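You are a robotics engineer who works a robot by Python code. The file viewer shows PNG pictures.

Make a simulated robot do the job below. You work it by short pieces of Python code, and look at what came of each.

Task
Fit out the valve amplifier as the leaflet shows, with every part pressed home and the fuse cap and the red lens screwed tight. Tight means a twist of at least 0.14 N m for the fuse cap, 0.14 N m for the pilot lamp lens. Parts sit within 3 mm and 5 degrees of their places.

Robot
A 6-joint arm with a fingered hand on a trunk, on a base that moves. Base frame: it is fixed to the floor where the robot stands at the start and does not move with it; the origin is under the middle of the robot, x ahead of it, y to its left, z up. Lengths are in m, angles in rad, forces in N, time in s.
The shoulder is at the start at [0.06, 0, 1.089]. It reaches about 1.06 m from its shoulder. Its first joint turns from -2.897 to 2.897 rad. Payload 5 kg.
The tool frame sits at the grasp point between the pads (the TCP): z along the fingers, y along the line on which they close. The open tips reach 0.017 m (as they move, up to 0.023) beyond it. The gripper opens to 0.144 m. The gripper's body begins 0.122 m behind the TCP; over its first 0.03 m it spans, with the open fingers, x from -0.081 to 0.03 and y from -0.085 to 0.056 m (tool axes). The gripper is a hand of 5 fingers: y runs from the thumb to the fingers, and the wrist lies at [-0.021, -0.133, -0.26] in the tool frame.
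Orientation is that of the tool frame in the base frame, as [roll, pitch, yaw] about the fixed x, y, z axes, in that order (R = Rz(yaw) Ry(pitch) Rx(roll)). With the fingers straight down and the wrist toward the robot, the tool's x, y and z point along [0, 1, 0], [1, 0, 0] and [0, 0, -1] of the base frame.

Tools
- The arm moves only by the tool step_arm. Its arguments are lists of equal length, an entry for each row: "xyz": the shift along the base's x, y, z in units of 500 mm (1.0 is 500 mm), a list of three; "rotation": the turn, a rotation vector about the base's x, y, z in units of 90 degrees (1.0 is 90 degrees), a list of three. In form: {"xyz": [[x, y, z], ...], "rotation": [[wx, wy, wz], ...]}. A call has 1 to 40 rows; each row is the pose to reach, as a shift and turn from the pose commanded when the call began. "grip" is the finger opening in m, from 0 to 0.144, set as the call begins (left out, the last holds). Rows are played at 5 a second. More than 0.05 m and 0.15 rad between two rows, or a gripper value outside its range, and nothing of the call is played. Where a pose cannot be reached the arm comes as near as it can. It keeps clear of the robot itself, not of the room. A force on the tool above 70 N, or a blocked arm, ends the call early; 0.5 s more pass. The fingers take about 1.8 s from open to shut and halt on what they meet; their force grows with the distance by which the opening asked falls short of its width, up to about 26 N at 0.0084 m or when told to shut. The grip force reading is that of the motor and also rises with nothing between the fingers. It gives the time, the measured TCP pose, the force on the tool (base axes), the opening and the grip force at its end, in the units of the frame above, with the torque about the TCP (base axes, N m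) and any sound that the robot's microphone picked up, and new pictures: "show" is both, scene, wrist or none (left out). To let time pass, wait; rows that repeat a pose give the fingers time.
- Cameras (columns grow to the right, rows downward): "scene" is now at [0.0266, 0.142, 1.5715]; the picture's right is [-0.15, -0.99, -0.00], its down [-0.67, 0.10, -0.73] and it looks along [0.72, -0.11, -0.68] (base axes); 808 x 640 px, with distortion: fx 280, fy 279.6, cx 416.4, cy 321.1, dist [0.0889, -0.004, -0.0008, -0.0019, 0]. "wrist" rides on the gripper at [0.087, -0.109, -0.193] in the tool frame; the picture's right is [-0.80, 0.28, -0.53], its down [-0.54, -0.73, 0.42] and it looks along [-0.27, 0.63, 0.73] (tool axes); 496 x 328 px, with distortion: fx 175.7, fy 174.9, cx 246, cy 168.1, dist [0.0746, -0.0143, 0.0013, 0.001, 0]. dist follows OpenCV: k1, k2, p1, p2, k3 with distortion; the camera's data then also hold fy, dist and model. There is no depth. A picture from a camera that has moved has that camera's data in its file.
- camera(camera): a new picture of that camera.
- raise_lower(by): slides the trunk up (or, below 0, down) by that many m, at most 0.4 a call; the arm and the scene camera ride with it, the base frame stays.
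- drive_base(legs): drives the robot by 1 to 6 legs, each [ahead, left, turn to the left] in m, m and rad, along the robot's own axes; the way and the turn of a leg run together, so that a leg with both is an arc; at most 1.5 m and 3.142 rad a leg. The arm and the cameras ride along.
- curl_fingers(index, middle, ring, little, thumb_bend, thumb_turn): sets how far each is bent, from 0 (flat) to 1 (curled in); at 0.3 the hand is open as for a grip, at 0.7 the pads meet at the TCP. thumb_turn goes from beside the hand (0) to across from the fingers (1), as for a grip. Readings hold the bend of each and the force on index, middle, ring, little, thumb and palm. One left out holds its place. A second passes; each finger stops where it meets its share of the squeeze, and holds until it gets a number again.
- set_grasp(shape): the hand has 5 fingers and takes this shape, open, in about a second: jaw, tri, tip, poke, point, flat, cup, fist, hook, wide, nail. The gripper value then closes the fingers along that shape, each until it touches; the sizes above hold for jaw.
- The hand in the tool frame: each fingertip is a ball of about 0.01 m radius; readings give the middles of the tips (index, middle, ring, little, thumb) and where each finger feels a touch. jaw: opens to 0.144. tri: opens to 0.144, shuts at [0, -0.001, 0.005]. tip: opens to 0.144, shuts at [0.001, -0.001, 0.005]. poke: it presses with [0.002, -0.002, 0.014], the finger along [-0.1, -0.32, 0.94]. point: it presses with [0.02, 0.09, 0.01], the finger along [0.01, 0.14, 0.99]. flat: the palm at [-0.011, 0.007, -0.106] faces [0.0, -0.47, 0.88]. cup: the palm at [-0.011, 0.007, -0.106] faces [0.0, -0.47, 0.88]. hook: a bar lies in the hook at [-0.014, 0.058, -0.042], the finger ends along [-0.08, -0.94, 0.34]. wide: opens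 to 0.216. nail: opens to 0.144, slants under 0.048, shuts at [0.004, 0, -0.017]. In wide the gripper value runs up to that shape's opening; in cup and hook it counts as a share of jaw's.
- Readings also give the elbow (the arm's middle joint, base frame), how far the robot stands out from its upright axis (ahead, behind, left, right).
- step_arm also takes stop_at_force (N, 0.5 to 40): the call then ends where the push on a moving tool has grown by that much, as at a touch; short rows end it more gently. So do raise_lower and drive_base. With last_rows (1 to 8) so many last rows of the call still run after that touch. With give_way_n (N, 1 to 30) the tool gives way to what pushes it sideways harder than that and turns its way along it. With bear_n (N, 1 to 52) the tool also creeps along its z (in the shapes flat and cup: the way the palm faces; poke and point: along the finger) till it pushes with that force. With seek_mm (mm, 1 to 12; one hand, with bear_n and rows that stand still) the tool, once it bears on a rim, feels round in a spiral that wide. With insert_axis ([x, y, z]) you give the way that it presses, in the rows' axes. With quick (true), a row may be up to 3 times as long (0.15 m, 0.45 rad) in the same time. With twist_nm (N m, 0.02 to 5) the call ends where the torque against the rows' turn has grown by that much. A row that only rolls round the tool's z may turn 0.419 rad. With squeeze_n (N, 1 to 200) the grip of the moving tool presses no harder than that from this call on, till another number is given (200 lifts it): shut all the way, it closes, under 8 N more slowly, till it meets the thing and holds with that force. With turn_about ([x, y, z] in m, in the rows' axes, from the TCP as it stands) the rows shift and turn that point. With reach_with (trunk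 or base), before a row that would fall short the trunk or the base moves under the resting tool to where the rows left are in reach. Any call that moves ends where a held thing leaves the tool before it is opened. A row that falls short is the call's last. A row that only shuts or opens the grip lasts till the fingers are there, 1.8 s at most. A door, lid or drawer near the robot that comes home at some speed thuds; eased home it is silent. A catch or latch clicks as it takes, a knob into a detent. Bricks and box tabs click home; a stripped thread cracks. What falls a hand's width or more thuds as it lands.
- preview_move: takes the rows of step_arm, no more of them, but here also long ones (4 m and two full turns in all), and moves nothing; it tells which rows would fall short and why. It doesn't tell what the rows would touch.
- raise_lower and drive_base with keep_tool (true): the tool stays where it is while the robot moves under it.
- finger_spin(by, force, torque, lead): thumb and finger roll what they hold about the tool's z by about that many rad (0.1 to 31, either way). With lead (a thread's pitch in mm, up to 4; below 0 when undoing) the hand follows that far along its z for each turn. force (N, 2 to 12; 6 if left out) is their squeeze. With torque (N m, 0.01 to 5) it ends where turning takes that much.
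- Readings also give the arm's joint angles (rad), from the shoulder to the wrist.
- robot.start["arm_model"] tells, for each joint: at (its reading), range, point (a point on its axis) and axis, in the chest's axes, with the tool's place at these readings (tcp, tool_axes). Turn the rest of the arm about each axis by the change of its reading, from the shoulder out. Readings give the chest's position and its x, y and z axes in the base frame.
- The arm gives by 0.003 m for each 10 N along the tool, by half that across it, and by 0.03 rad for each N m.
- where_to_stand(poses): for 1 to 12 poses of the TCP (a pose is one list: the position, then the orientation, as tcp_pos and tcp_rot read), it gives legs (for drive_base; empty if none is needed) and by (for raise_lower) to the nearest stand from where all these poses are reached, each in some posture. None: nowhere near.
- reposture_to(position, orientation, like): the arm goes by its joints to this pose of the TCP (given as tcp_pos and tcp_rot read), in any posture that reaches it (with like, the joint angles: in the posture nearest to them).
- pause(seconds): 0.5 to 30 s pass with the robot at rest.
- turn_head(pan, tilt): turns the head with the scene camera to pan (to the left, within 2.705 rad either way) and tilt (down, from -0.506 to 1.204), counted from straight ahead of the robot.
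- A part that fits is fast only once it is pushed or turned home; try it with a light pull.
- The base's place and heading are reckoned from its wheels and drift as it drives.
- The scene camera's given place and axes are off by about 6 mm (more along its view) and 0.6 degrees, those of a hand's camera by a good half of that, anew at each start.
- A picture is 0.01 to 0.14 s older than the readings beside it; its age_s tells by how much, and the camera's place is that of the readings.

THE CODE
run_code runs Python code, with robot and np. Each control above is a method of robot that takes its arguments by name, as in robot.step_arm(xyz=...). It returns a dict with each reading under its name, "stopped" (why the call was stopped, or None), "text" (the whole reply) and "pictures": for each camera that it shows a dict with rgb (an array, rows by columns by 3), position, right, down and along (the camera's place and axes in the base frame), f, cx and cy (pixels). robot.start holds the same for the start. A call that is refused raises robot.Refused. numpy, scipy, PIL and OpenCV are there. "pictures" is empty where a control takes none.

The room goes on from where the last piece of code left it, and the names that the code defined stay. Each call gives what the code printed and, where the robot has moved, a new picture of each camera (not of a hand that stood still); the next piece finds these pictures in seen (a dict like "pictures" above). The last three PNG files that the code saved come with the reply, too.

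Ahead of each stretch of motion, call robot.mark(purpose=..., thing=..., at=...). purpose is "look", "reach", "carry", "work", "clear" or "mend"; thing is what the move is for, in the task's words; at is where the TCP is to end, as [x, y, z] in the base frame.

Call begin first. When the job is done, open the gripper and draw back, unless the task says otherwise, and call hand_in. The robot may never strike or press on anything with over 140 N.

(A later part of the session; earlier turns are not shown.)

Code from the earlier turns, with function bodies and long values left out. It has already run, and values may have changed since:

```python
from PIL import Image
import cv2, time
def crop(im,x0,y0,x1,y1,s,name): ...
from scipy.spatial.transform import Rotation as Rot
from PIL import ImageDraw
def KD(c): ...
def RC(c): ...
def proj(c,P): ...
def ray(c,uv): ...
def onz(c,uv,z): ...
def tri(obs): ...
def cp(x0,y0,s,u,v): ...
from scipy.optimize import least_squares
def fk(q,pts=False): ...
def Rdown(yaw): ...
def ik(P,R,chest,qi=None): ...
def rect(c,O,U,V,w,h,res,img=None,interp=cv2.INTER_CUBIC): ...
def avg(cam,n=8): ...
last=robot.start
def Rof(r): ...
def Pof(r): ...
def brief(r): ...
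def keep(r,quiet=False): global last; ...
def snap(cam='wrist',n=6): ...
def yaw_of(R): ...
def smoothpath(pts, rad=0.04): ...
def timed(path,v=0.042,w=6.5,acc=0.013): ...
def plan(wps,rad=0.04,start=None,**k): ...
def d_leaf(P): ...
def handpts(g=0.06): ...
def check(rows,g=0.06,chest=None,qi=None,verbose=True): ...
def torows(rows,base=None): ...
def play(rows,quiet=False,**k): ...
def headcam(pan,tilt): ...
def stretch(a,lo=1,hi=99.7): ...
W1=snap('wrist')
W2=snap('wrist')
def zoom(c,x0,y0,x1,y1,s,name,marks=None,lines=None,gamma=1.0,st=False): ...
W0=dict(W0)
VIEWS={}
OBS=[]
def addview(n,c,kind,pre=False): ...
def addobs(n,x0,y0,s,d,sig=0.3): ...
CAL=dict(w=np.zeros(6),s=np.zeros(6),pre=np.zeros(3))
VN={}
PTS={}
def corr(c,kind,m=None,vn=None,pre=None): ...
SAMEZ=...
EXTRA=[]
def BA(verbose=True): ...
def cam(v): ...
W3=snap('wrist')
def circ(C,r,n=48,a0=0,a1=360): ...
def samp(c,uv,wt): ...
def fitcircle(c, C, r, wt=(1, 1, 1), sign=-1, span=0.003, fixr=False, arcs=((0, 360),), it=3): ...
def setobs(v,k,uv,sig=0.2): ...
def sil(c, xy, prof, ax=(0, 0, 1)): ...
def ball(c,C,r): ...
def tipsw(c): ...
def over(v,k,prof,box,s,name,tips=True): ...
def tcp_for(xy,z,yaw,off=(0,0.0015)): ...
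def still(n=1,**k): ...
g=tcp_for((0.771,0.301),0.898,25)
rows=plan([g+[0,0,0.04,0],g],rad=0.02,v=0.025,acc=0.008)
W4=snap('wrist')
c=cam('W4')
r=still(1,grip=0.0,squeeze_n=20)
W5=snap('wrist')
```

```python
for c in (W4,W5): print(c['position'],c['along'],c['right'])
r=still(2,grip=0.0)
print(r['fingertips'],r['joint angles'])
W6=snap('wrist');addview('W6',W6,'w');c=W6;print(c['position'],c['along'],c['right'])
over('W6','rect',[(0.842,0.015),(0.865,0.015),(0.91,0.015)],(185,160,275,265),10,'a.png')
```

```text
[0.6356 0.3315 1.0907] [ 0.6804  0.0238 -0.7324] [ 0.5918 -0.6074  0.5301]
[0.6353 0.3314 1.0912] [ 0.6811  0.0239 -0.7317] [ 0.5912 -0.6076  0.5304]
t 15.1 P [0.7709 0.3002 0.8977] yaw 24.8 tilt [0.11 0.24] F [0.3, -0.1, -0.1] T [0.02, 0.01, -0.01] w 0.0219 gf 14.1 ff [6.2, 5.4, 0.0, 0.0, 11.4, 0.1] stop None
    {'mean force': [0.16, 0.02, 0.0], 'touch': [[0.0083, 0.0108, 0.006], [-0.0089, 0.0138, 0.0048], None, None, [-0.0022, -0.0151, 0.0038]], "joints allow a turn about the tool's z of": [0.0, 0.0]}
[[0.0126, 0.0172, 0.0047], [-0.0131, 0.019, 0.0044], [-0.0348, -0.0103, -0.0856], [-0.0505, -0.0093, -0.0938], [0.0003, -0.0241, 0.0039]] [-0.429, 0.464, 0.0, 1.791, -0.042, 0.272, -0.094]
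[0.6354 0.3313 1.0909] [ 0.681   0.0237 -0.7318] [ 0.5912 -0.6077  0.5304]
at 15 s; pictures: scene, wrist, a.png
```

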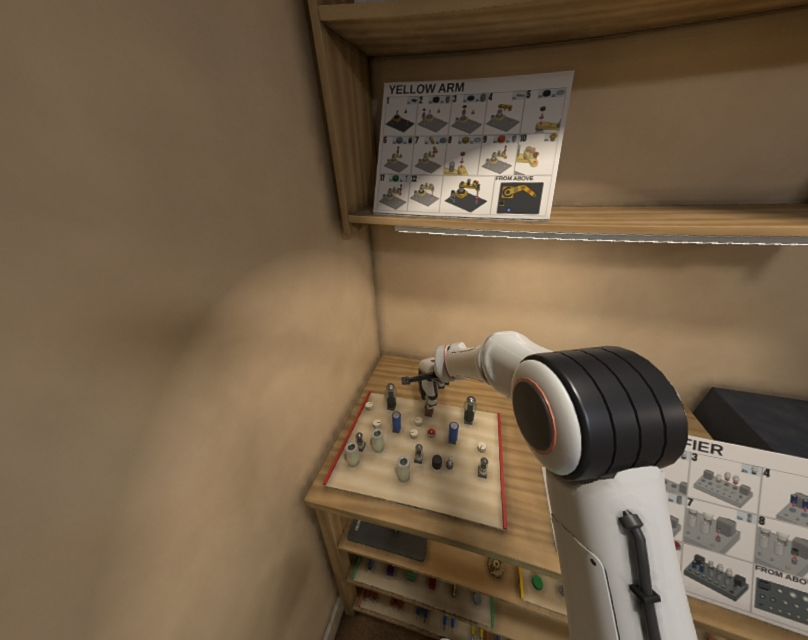

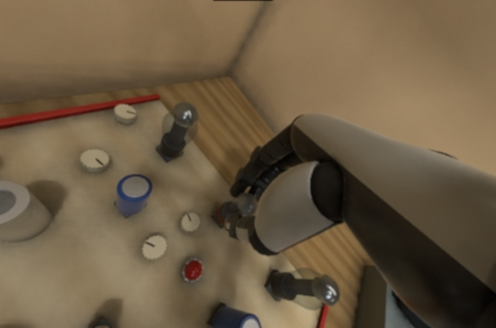

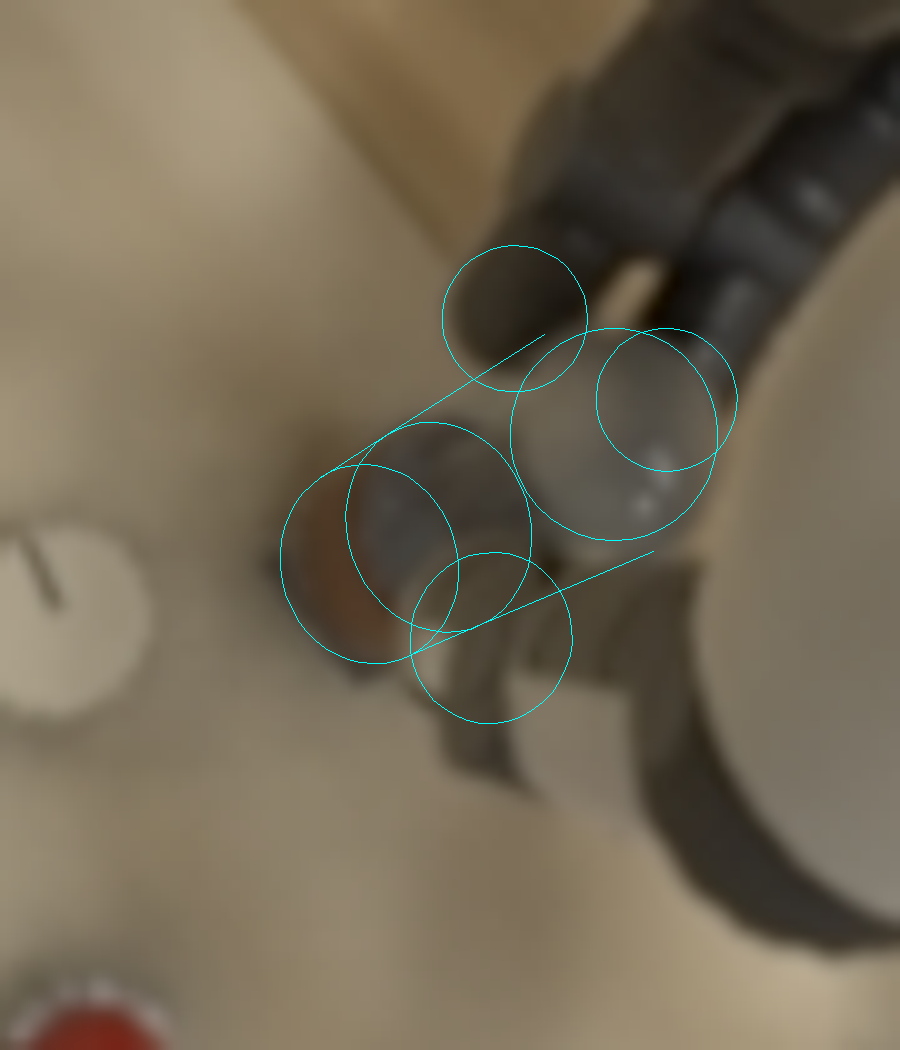

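```python
print('LED left',tri([(cam('S0'),(243,143)),(cam('S1'),(409,221)),(cam('S2'),(398,230))]))
print('shelf front left',tri([(cam('S0'),(171,127)),(cam('S1'),(366,209)),(cam('S2'),(349,216))]))
print('LED right',tri([(cam('S0'),(564,133)),(cam('S1'),(770,229))]))
zoom(cam('S1'),510,335,660,415,8,'a.png',gamma=0.7)
zoom(cam('W1'),295,232,405,328,9,'b.png',gamma=0.7)
zoom(cam('W2'),270,248,390,328,9,'c.png',gamma=0.7)
WV=[W0,W1,W2,W3,W4,W5]
OFFP=np.mean([c['R'].T@(c['position']-c['P']) for c in WV],0); OFFR=Rot.from_matrix([RC(c)@c['R'] for c in WV]).mean().as_matrix()
print(OFFP,OFFR)
def camtcp(c):
    R=RC(c).T@OFFR; return c['position']-R@OFFP,R
for c in WV+[W6]:
    P,R=camtcp(c); print(P,round(yaw_of(R),2),np.round(np.degrees(R[:2,2]),2),'| read-cam',np.round((c['P']-P)*1000,1),np.round(np.degrees(Rot.from_matrix(c['R']@R.T).as_rotvec()),2))
```

```text
LED left (array([0.777 , 0.3908, 1.4264]), [array([ 1.5, -0.2]), array([-0.2, -0.3]), array([-1. ,  0.5])])
shelf front left (array([0.8103, 0.5247, 1.4432]), [array([ 0.1, -0.1]), array([-0.2, -0.2]), array([0.1, 0.3])])
LED right (array([ 0.729 , -0.2971,  1.4373]), [array([ 0.7, -1.2]), array([-1.5,  1.2])])
[ 0.0859 -0.1089 -0.193 ] [[-0.7969  0.2833 -0.5335]
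 [-0.5417 -0.7261  0.4235]
 [-0.2674  0.6264  0.7322]]
[ 0.4239 -0.2892  1.0703] -0.08 [-0.04  0.03] | read-cam [-0.5 -1.5 -0.8] [-0.08 -0.13  0.04]
[0.5308 0.2407 1.0607] 40.02 [-0.23 -0.03] | read-cam [-0.1 -0.5  1.1] [-0.05  0.04 -0.01]
[0.6412 0.2388 1.0607] 39.89 [-0.24 -0.05] | read-cam [-0.4  0.8  0.1] [0.03 0.23 0.  ]
[0.7644 0.2978 0.9732] 25.36 [ 0.28 -0.21] | read-cam [-0.6 -0.8 -0.2] [0.12 0.07 0.04]
[0.7704 0.3002 0.8975] 24.8 [-0.03  0.3 ] | read-cam [ 0.1  1.7 -0. ] [-0.08 -0.09 -0.04]
[0.7703 0.3001 0.8981] 24.79 [0.02 0.31] | read-cam [ 0.7  0.2 -0.1] [-0.07 -0.09 -0.03]
[0.7704 0.3    0.8978] 24.78 [0.01 0.31] | read-cam [ 0.5  0.2 -0.1] [-0.06 -0.1  -0.02]
at 15 s; pictures: a.png, b.png, c.png
```

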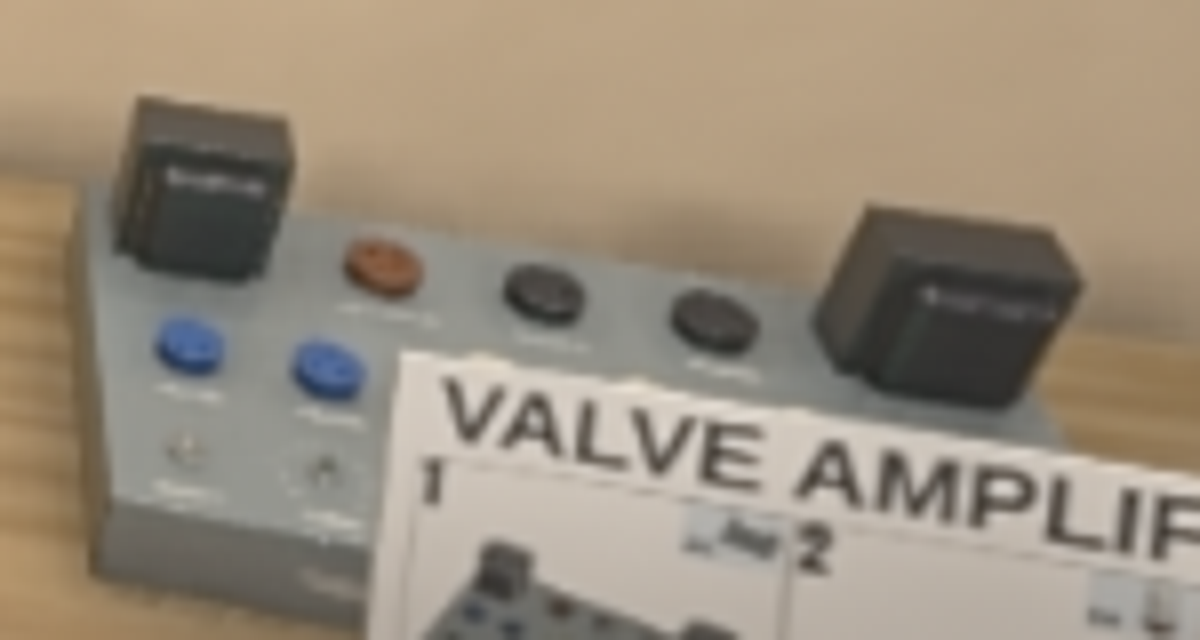

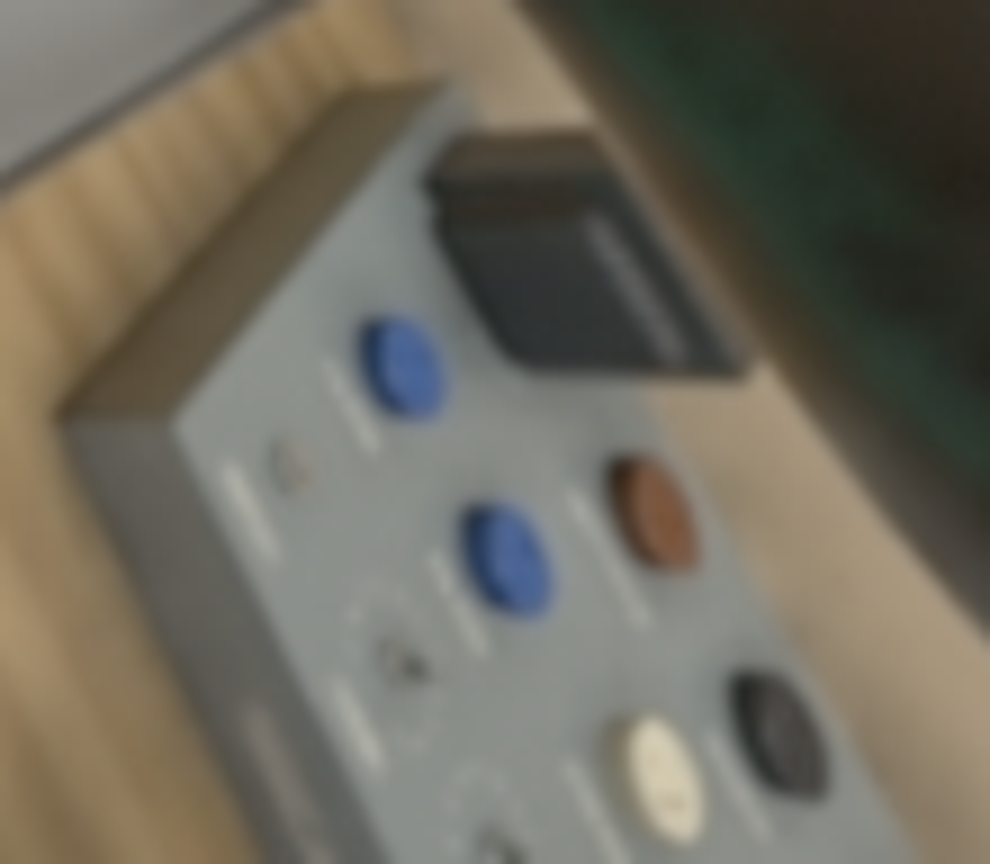

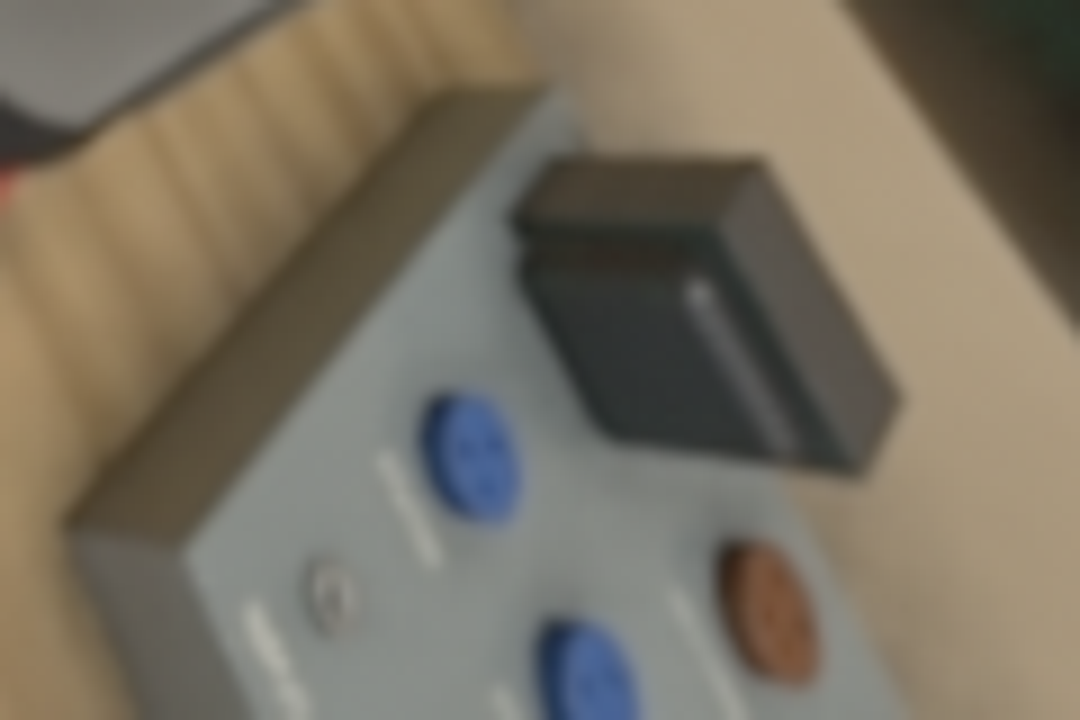

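```python
addobs('S1',510,335,8,dict(Sb=(384,263),Sp1=(545,289),Sp2=(715,317),Sc1=(190,342),Sc2=(329,366),jack=(184,447),T1a=(140,98),T1b=(287,119),T1c=(294,165),CFL=(107,497),CFLb=(95,573)),0.4)
addobs('W1',295,232,9,dict(Sb=(660,512),Sp1=(785,735),Sc1=(407,367),Sc2=(511,560),jack=(292,465),T1c=(745,378),CFL=(175,425),CFLb=(58,413),Ss1=(664,779)),0.4)
addobs('W2',270,248,9,dict(Sb=(775,612),Sc1=(478,456),jack=(333,595),T1a=(762,160),T1b=(903,400),T1c=(858,476),CFL=(187,553),CFLb=(65,522)),0.4)
addobs('S0',410,255,6,dict(T1a=(58,114),T1b=(152,108),T1c=(160,140),CFL=(82,382),CFLb=(86,437)),0.5)
SAMEZ+=[['T1a','T1b','T1c']]; SAMEZ[5]+=['Ss1','Ss2','Ss3']
del VIEWS['W5'],VIEWS['W6']
for v in VIEWS.values():
    if v['kind']=='w': v['c']['P'],v['c']['R']=camtcp(v['c'])
import inspect
SIGW=[.0003]*3+[.0012]*3
def BA(verbose=True,show=None):
    names=sorted({o[1] for o in OBS}); vs=[v for v in VIEWS if any(o[0]==v for o in OBS)]
    for n in names:
        if n not in PTS:
            ob=[(cam(o[0]),o[2]) for o in OBS if o[1]==n]
            PTS[n]=tri(ob)[0] if len(ob)>1 else onz(ob[0][0],ob[0][1],0.885)
    x0=np.r_[CAL['w'],CAL['s'],CAL['pre'],np.ravel([VN.get(v,np.zeros(6)) for v in vs]),np.ravel([PTS[n] for n in names])]
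    ni={n:i for i,n in enumerate(names)}; by={v:[o for o in OBS if o[0]==v] for v in vs}; nv=len(vs); X0=x0[15+6*nv:].copy()
    def vres(v,i,x,X):
        V=VIEWS[v];c=corr(V['c'],V['kind'],x[:6] if V['kind']=='w' else x[6:12],x[15+6*i:21+6*i],x[12:15] if V['pre'] else None)
        return proj(c,X[[ni[o[1]] for o in by[v]]])-np.array([o[2] for o in by[v]])
    SG={v:np.array([o[3] for o in by[v]])[:,None] for v in vs}
    def head(x):
        vn=x[15:15+6*nv].reshape(-1,6);X=x[15+6*nv:].reshape(-1,3);res=[x[:6]/([.0025]*3+[.005]*3),x[6:12]/([.004,.004,.007]+[.008]*3),x[12:15]/[.002,.002,.003],(X.ravel()-X0)/0.05]
        res.append((vn/np.array([SIGW if VIEWS[v]['kind']=='w' else [.0005]*3+[.0015]*3 for v in vs])).ravel())
        for g in SAMEZ:
            zz=np.array([X[ni[n],2] for n in g if n in ni])
            if len(zz): res.append((zz-zz.mean())/0.0003)
        D={n:X[ni[n]] for n in names}
        for fn in EXTRA: res.append(np.atleast_1d(fn(D,x[:6])))
        return np.concatenate(res)
    def f(x):
        X=x[15+6*nv:].reshape(-1,3); return np.concatenate([head(x)]+[(vres(v,i,x,X)/SG[v]).ravel() for i,v in enumerate(vs)])
    def J(x):
        h=1e-6;h0=head(x);n=len(x);B=[np.array([(head(x+h*e)-h0)/h for e in np.eye(n)]).T];X=x[15+6*nv:].reshape(-1,3)
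        for i,v in enumerate(vs):
            e0=vres(v,i,x,X);M=np.zeros((e0.size,n))
            for j in list(range(0,6) if VIEWS[v]['kind']=='w' else range(6,12))+([12,13,14] if VIEWS[v]['pre'] else [])+list(range(15+6*i,21+6*i)):
                xx=x.copy();xx[j]+=h;M[:,j]=((vres(v,i,xx,X)-e0)/SG[v]).ravel()/h
            for a in range(3):
                d=(vres(v,i,x,X+h*np.eye(3)[a])-e0)/SG[v]/h
                for m,o in enumerate(by[v]): M[2*m:2*m+2,15+6*nv+3*ni[o[1]]+a]=d[m]
            B.append(M)
        return np.vstack(B)
    s=least_squares(f,x0,J,x_scale=0.001,loss='soft_l1',f_scale=2.0,max_nfev=15);x=s.x
    CAL['w'],CAL['s'],CAL['pre']=x[:6],x[6:12],x[12:15]
    for i,v in enumerate(vs): VN[v]=x[15+6*i:21+6*i]
    X=x[15+6*nv:].reshape(-1,3);sd=np.sqrt(np.diag(np.linalg.pinv(s.jac.T@s.jac)))
    for n in names: PTS[n]=X[ni[n]].copy()
    if verbose:
        print('w',x[:6],'sd',sd[:6]);print('s',x[6:12],'pre',x[12:15])
        for i,v in enumerate(vs):
            e=vres(v,i,x,X);bad=[(o[1],np.round(ee,1).tolist()) for o,ee in zip(by[v],e) if np.abs(ee).max()>2.5*o[3]]
            if bad or i>=nv-4: print(v,'rms %.2f'%np.sqrt((e**2).mean()),'vn',np.round(VN[v]*1000,1),bad)
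        for n in names:
            if show is None or any(n.startswith(q) for q in show): print(n,PTS[n],np.round(sd[15+6*nv+3*ni[n]:][:3]*1000,1))
BA(show=['S','T','C','L','rect','k1','jack'])
# measured pose from the wrist camera's data (less noisy than the tcp reading)
CUR=dict()
def here(c=None):
    c=robot.camera(camera='wrist')['pictures']['wrist'] if c is None else c
    CUR['P'],CUR['R']=camtcp(c); return CUR['P'],CUR['R']
def snap(cam_='wrist',n=6):
    c=avg(cam_,n); c['P'],c['R']=here(c if cam_=='wrist' else None); c['tips']=np.array(last['fingertips']); return c
def plan(wps,rad=0.04,start=None,**k):
    if start is None: P,R=here(); start=np.r_[P,yaw_of(R)]
    return timed(smoothpath([np.array(start,float)]+list(wps),rad),**k)
def play(rows,quiet=False,**k):
    assert len(rows)<=40,len(rows)
    xyz,rot=torows(rows,here()); r=keep(robot.step_arm(xyz=xyz,rotation=rot,**k),True); P,R=here()
    r['Pc']=P
    if not quiet: rep(r)
    return r
def rep(r):
    P,R=CUR['P'],CUR['R']
    print('t',r['time_s'],'P',P,'yaw %.1f'%yaw_of(R),'tilt',np.round(np.degrees(R[:2,2]),2),'F',r.get('mean force',r['force']),'T',r['wrist_torque'],'w',r['width'],'gf',r['gripper_force'],'ff',r['finger forces'],'stop',r['stopped'])
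    ex={k:v for k,v in r.items() if k not in robot.start and k not in('mean force','touch','Pc',"joints allow a turn about the tool's z of")}
    if ex: print('   ',ex)
def still(n=1,**k):
    r=keep(robot.step_arm(xyz=[[0,0,0]]*n,rotation=[[0,0,0]]*n,**k),True);here();rep(r);return r
P,R=here()
rows=plan([(P[0],P[1],1.035,25),(0.88,0.08,1.05,8),(0.938,-0.124,1.045,0)],rad=0.05)
Q,cl=check(rows,0.03)
```

```text
w [ 0.0021 -0.0008  0.0021  0.0026  0.0034 -0.0042] sd [0.0019 0.0017 0.0021 0.0022 0.0019 0.0019]
s [-0.0008  0.0032 -0.0068  0.004  -0.0043 -0.0036] pre [ 0.0016 -0.0011 -0.001 ]
W2 rms 0.19 vn [-0.1  0.2  0.2  1.4  0.1 -0.1] []
W3 rms 0.13 vn [ 0.1 -0.7 -0.  -1.1 -0.  -0.2] []
S3 rms 0.17 vn [ 0.  -0.   0.  -0.1 -0.1 -0.2] []
W4 rms 0.08 vn [-0.1  0.4 -0.  -0.3  0.   0.5] []
CFL [0.7706 0.0032 0.8858] [3.1 2.3 3.8]
CFLb [ 0.7766 -0.0004  0.8345] [3.1 2.2 4.1]
LBL [ 0.4922 -0.0419  0.8301] [2.3 1.9 4.3]
LTL [ 0.6415 -0.0373  1.0906] [3.1 2.  2.9]
Sb [ 0.9449 -0.1248  0.8939] [3.8 2.9 3.6]
Sc1 [ 0.8676 -0.0359  0.8924] [3.4 2.4 3.6]
Sc2 [ 0.8665 -0.0913  0.8924] [3.7 2.6 3.6]
Sp1 [ 0.9439 -0.1896  0.8939] [4.1 3.2 3.6]
Sp2 [ 0.9447 -0.2555  0.8939] [4.4 3.4 3.6]
Ss1 [ 0.8778 -0.1578  0.8939] [4.  3.3 3.6]
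T1a [ 0.9631 -0.0106  0.953 ] [4.  2.4 3.4]
T1b [ 0.9631 -0.074   0.953 ] [4.  2.7 3.4]
T1c [ 0.9285 -0.0717  0.953 ] [3.8 2.7 3.4]
jack [ 0.8062 -0.0293  0.8859] [3.2 2.4 3.8]
k1 [0.7468 0.5037 0.8492] [1.8 1.9 2.7]
rect [0.7702 0.3013 0.912 ] [2.6 1.7 3.7]
rows 17 ikerr 0.0000 clear leaf/wall/back/shelf [0.164  0.1868 0.029  0.0292] at [16  0 16 13] min|q6| 0.29 max dq [0.06 0.05 0.   0.07 0.03 0.1  0.05] qend [ 0.23  0.63  0.    1.14 -0.02  0.86 -0.56]
at 15 s; pictures: none, as the robot has not moved
```

```python
robot.mark(purpose='carry',thing='brown-based valve',at=[0.944,-0.125,0.95])
rows=plan([(P[0],P[1],1.035,25),(0.88,0.08,1.045,8),(0.94,-0.124,1.025,0)],rad=0.05)
r=play(rows); print(r['fingertips'],r.get('touch'))
W5=snap('wrist');addview('W5',W5,'w'); S4=snap('scene');addview('S4',S4,'s')
zoom(cam('W5'),60,110,330,328,5,'a.png',marks=list(PTS.values()),gamma=0.7)
zoom(cam('S4'),380,360,640,460,5,'b.png',gamma=0.7)
```

```text
t 19.8 P [ 0.9429 -0.1218  1.0246] yaw 0.1 tilt [ 0.05 -0.32] F [-0.7, 0.3, -0.2] T [0.0, -0.02, -0.01] w 0.0196 gf 13.9 ff [7.0, 7.0, 0.0, 0.0, 12.3, 0.1] stop None
[[0.0132, 0.016, 0.0049], [-0.0114, 0.0188, 0.0055], [-0.0346, -0.0065, -0.0925], [-0.0534, -0.008, -0.1004], [0.0003, -0.0241, 0.0039]] [[0.0081, 0.0098, 0.0062], [-0.0075, 0.0124, 0.0051], None, None, [-0.0017, -0.0159, 0.0037]]
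at 20 s; pictures: scene, wrist, a.png, b.png
```

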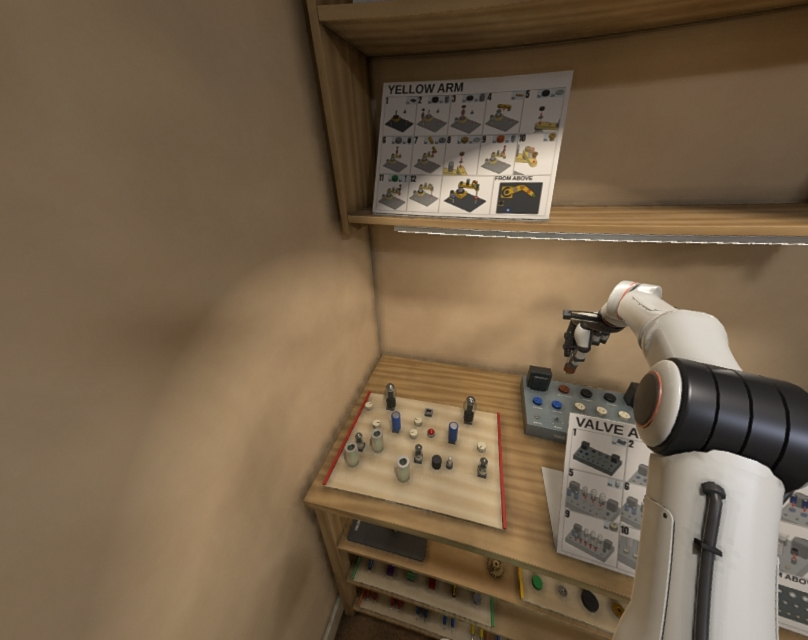

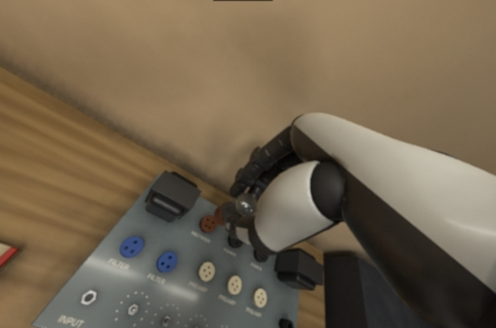

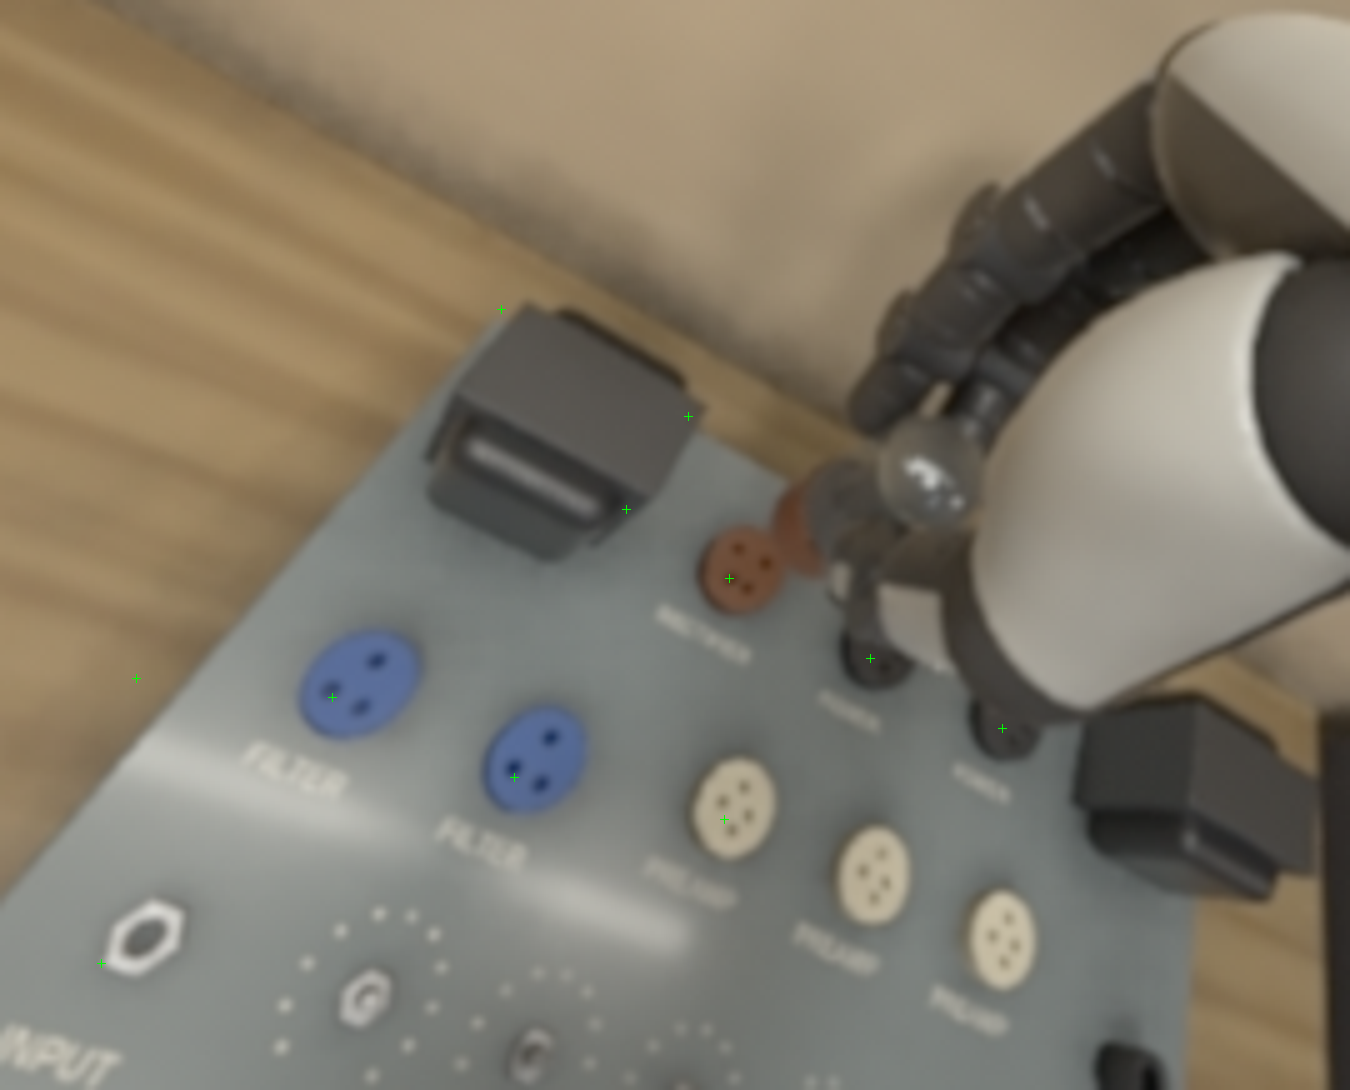

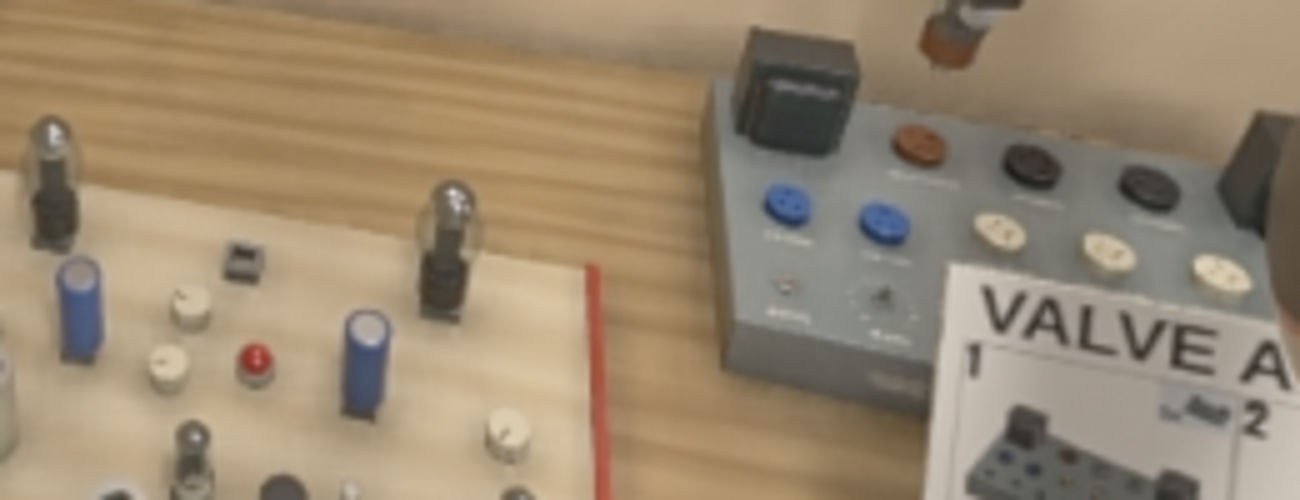

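```python
addobs('W5',60,110,5,dict(Sb=(745,568),Sc1=(361,684),Sc2=(537,760),jack=(145,938),T1a=(527,303),T1b=(703,407),T1c=(646,503),Ss1=(736,807),Ss2=(875,875),Ss3=(1002,940)),0.3)
addobs('S4',380,360,5,dict(Sb=(920,143),Sp1=(1033,163),Sp2=(1151,186),Sc1=(789,202),Sc2=(886,221),Ss1=(1001,229),Ss2=(1110,251),Ss3=(1223,273),jack=(787,285),T1a=(753,28),T1b=(851,40),cap1=(79,273),cap2=(368,326),k3=(191,299),k4=(169,361),k5=(509,429)),0.4)
BA(show=['S','T','jack'])
c=cam('W5')
def top(c,x0,x1,y0,y1,z,res,name=None,gamma=0.7,st=False):
    im=rect(c,np.array([x1,y1,z]),np.array([0,-1.,0]),np.array([-1.,0,0]),y1-y0,x1-x0,res,img=c['f32'] if 'f32' in c else None)
    im=(255*(np.clip(im,0,255)/255)**gamma).astype(np.uint8)
    if st: im=stretch(im,0.3,99.8)
    if name: Image.fromarray(im).save(name)
    return im
top(c,0.78,0.98,-0.30,0.0,PTS['Sb'][2],0.0002,'a.png')
S4b=snap('scene',20)
zoom(S4b,555,345,595,400,20,'b.png',st=True)
zoom(S4b,415,400,443,425,30,'c.png',st=True)
```

```text
w [ 0.0031 -0.0006  0.0023  0.0018  0.003  -0.004 ] sd [0.0018 0.0016 0.0021 0.0021 0.0017 0.0017]
s [-0.0014  0.0036 -0.0093  0.0053 -0.0024 -0.0032] pre [ 0.0009 -0.0005 -0.0022]
S3 rms 0.17 vn [ 0.  -0.   0.  -0.1 -0.3 -0.2] []
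W4 rms 0.08 vn [-0.   0.4 -0.  -0.3 -0.   0.4] []
W5 rms 0.10 vn [-0.1  0.1  0.  -0.   0.3 -0.1] []
S4 rms 0.23 vn [ 0.1 -0.1 -0.1 -0.3  0.   0.3] []
Sb [ 0.9522 -0.1306  0.8891] [1.6 1.6 2.8]
Sc1 [ 0.8735 -0.0408  0.8872] [1.4 1.4 2.7]
Sc2 [ 0.8729 -0.0966  0.8872] [1.4 1.4 2.7]
Sp1 [ 0.9504 -0.1959  0.8892] [2.1 1.8 2.8]
Sp2 [ 0.9501 -0.2621  0.8892] [2.3 1.9 2.8]
Ss1 [ 0.8828 -0.1629  0.8892] [1.4 1.5 2.8]
Ss2 [ 0.8823 -0.2208  0.8892] [1.4 1.6 2.8]
Ss3 [ 0.8815 -0.2786  0.8892] [1.5 1.7 2.8]
T1a [ 0.9711 -0.0153  0.9488] [1.6 1.6 2.8]
T1b [ 0.9706 -0.0781  0.9489] [1.6 1.6 2.8]
T1c [ 0.9346 -0.0769  0.9488] [1.5 1.5 2.8]
jack [ 0.8116 -0.0344  0.8799] [1.3 1.3 2.7]
at 20 s; pictures: a.png, b.png, c.png
```

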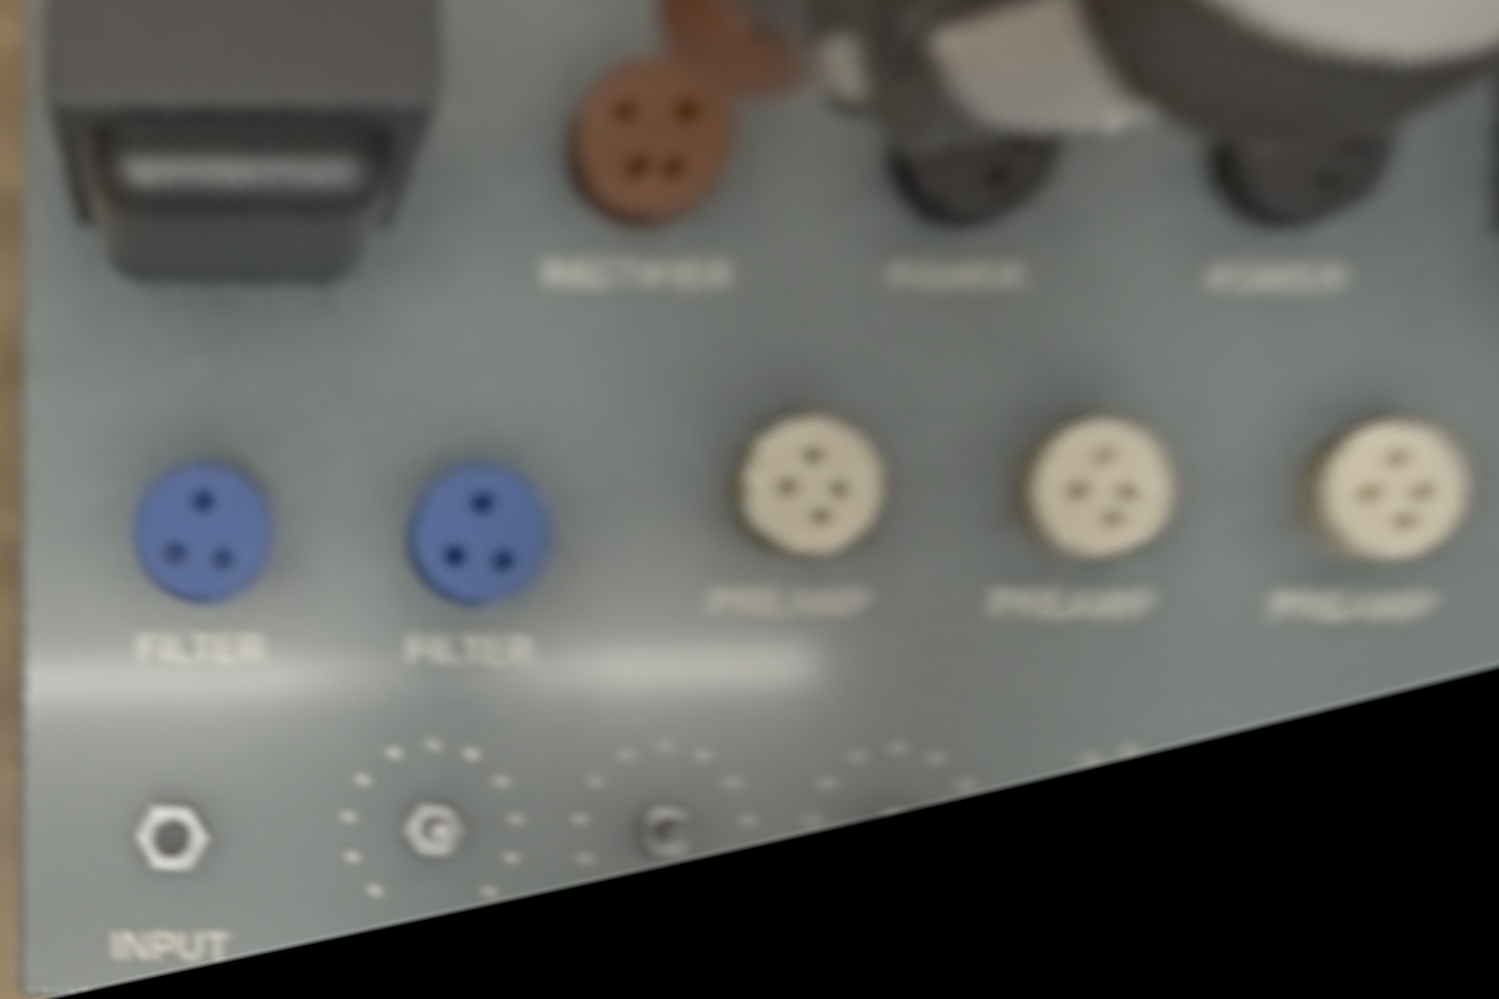

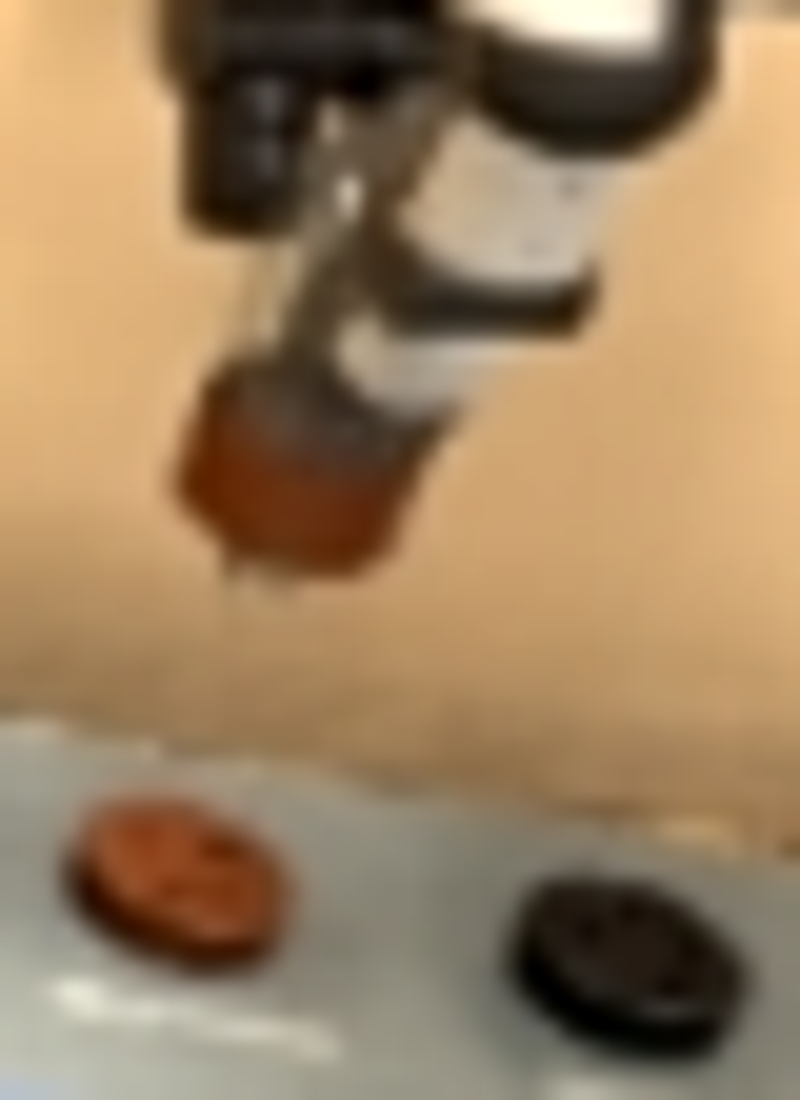

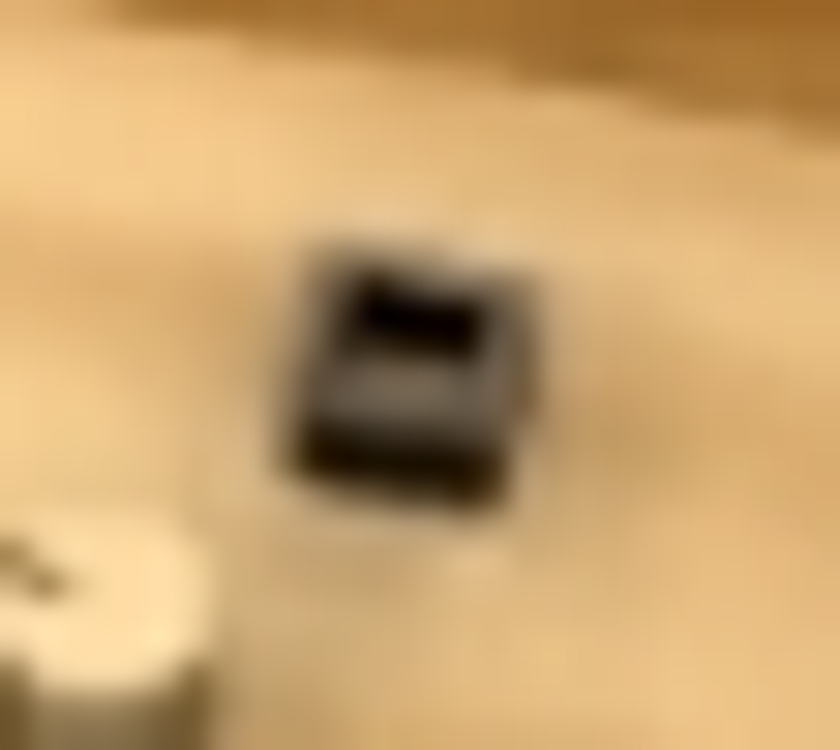

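```python
def tops(views,k,z,half=0.03,res=0.00015,lines=None,gamma=0.6):
    P=PTS[k] if isinstance(k,str) else k; out=[]
    for v in views:
        c=cam(v) if isinstance(v,str) else v
        a=Image.fromarray(top(c,P[0]-half,P[0]+half,P[1]-half,P[1]+half,z,res,gamma=gamma,st=True));d=ImageDraw.Draw(a)
        n=a.size[0];d.line([(n/2-4,n/2),(n/2+4,n/2)],fill=(0,255,0));d.line([(n/2,n/2-4),(n/2,n/2+4)],fill=(0,255,0))
        for L in (lines or []): d.line([((P[1]+half-p[1])/res-.5,(P[0]+half-p[0])/res-.5) for p in L],fill=(0,255,255))
        out.append(np.array(a))
    return np.hstack(out)
print({k:PTS[k] for k in('rect','pv1','pv2','cap1','cap2','k1','sv1','sv2','sv3')})
Image.fromarray(np.vstack([tops(['W2','W3','W4'],k,0.835) for k in('rect','pv1','cap1')])).save('a.png')
top(cam('W2'),0.45,0.85,0.03,0.56,0.835,0.0004,'b.png')
S4['f32']=S4b['f32'];S4['rgb']=S4b['rgb']
Image.fromarray(np.vstack([tops(['S2','S4'],k,0.835) for k in('rect','pv2','cap2')])).save('c.png')
```

```text
{'rect': array([0.7711, 0.3004, 0.9116]), 'pv1': array([0.7669, 0.4292, 0.9276]), 'pv2': array([0.7768, 0.1696, 0.9276]), 'cap1': array([0.6869, 0.3847, 0.9011]), 'cap2': array([0.6929, 0.2094, 0.901 ]), 'k1': array([0.7475, 0.5031, 0.8489]), 'sv1': array([0.6036, 0.4687, 0.8876]), 'sv2': array([0.6095, 0.2941, 0.8876]), 'sv3': array([0.6156, 0.1199, 0.8877])}
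Traceback (most recent call last):
  File "code25", line 12, in <module>
    Image.fromarray(np.vstack([tops(['W2','W3','W4'],k,0.835) for k in('rect','pv1','cap1')])).save('a.png')
                    ~~~~~~~~~^^^^^^^^^^^^^^^^^^^^^^^^^^^^^^^^^^^^^^^^^^^^^^^^^^^^^^^^^^^^^^^^
ValueError: all the input array dimensions except for the concatenation axis must match exactly, but along dimension 1, the array at index 0 has size 1200 and the array at index 1 has size 1197
at 20 s; pictures: none, as the robot has not moved
```

```python
def rect(c,O,U,V,w,h,res,img=None,interp=cv2.INTER_CUBIC):
    nx,ny=int(round(w/res)),int(round(h/res))
    a,b=np.meshgrid((np.arange(nx)+.5)*res,(np.arange(ny)+.5)*res)
    P=O+a.reshape(-1,1)*U+b.reshape(-1,1)*V
    uv=proj(c,P).astype(np.float32)
    return cv2.remap(c['rgb'] if img is None else img,uv[:,0].reshape(ny,nx),uv[:,1].reshape(ny,nx),interp)
Image.fromarray(np.vstack([tops(['W2','W3','W4'],k,0.835) for k in('rect','pv1','cap1')])).save('a.png')
top(cam('W2'),0.45,0.85,0.03,0.56,0.835,0.0004,'b.png')
S4['f32']=S4b['f32'];S4['rgb']=S4b['rgb']
Image.fromarray(np.vstack([tops(['S2','S4'],k,0.835) for k in('rect','pv2','cap2')])).save('c.png')
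```

```text
at 20 s; pictures: a.png, b.png, c.png
```

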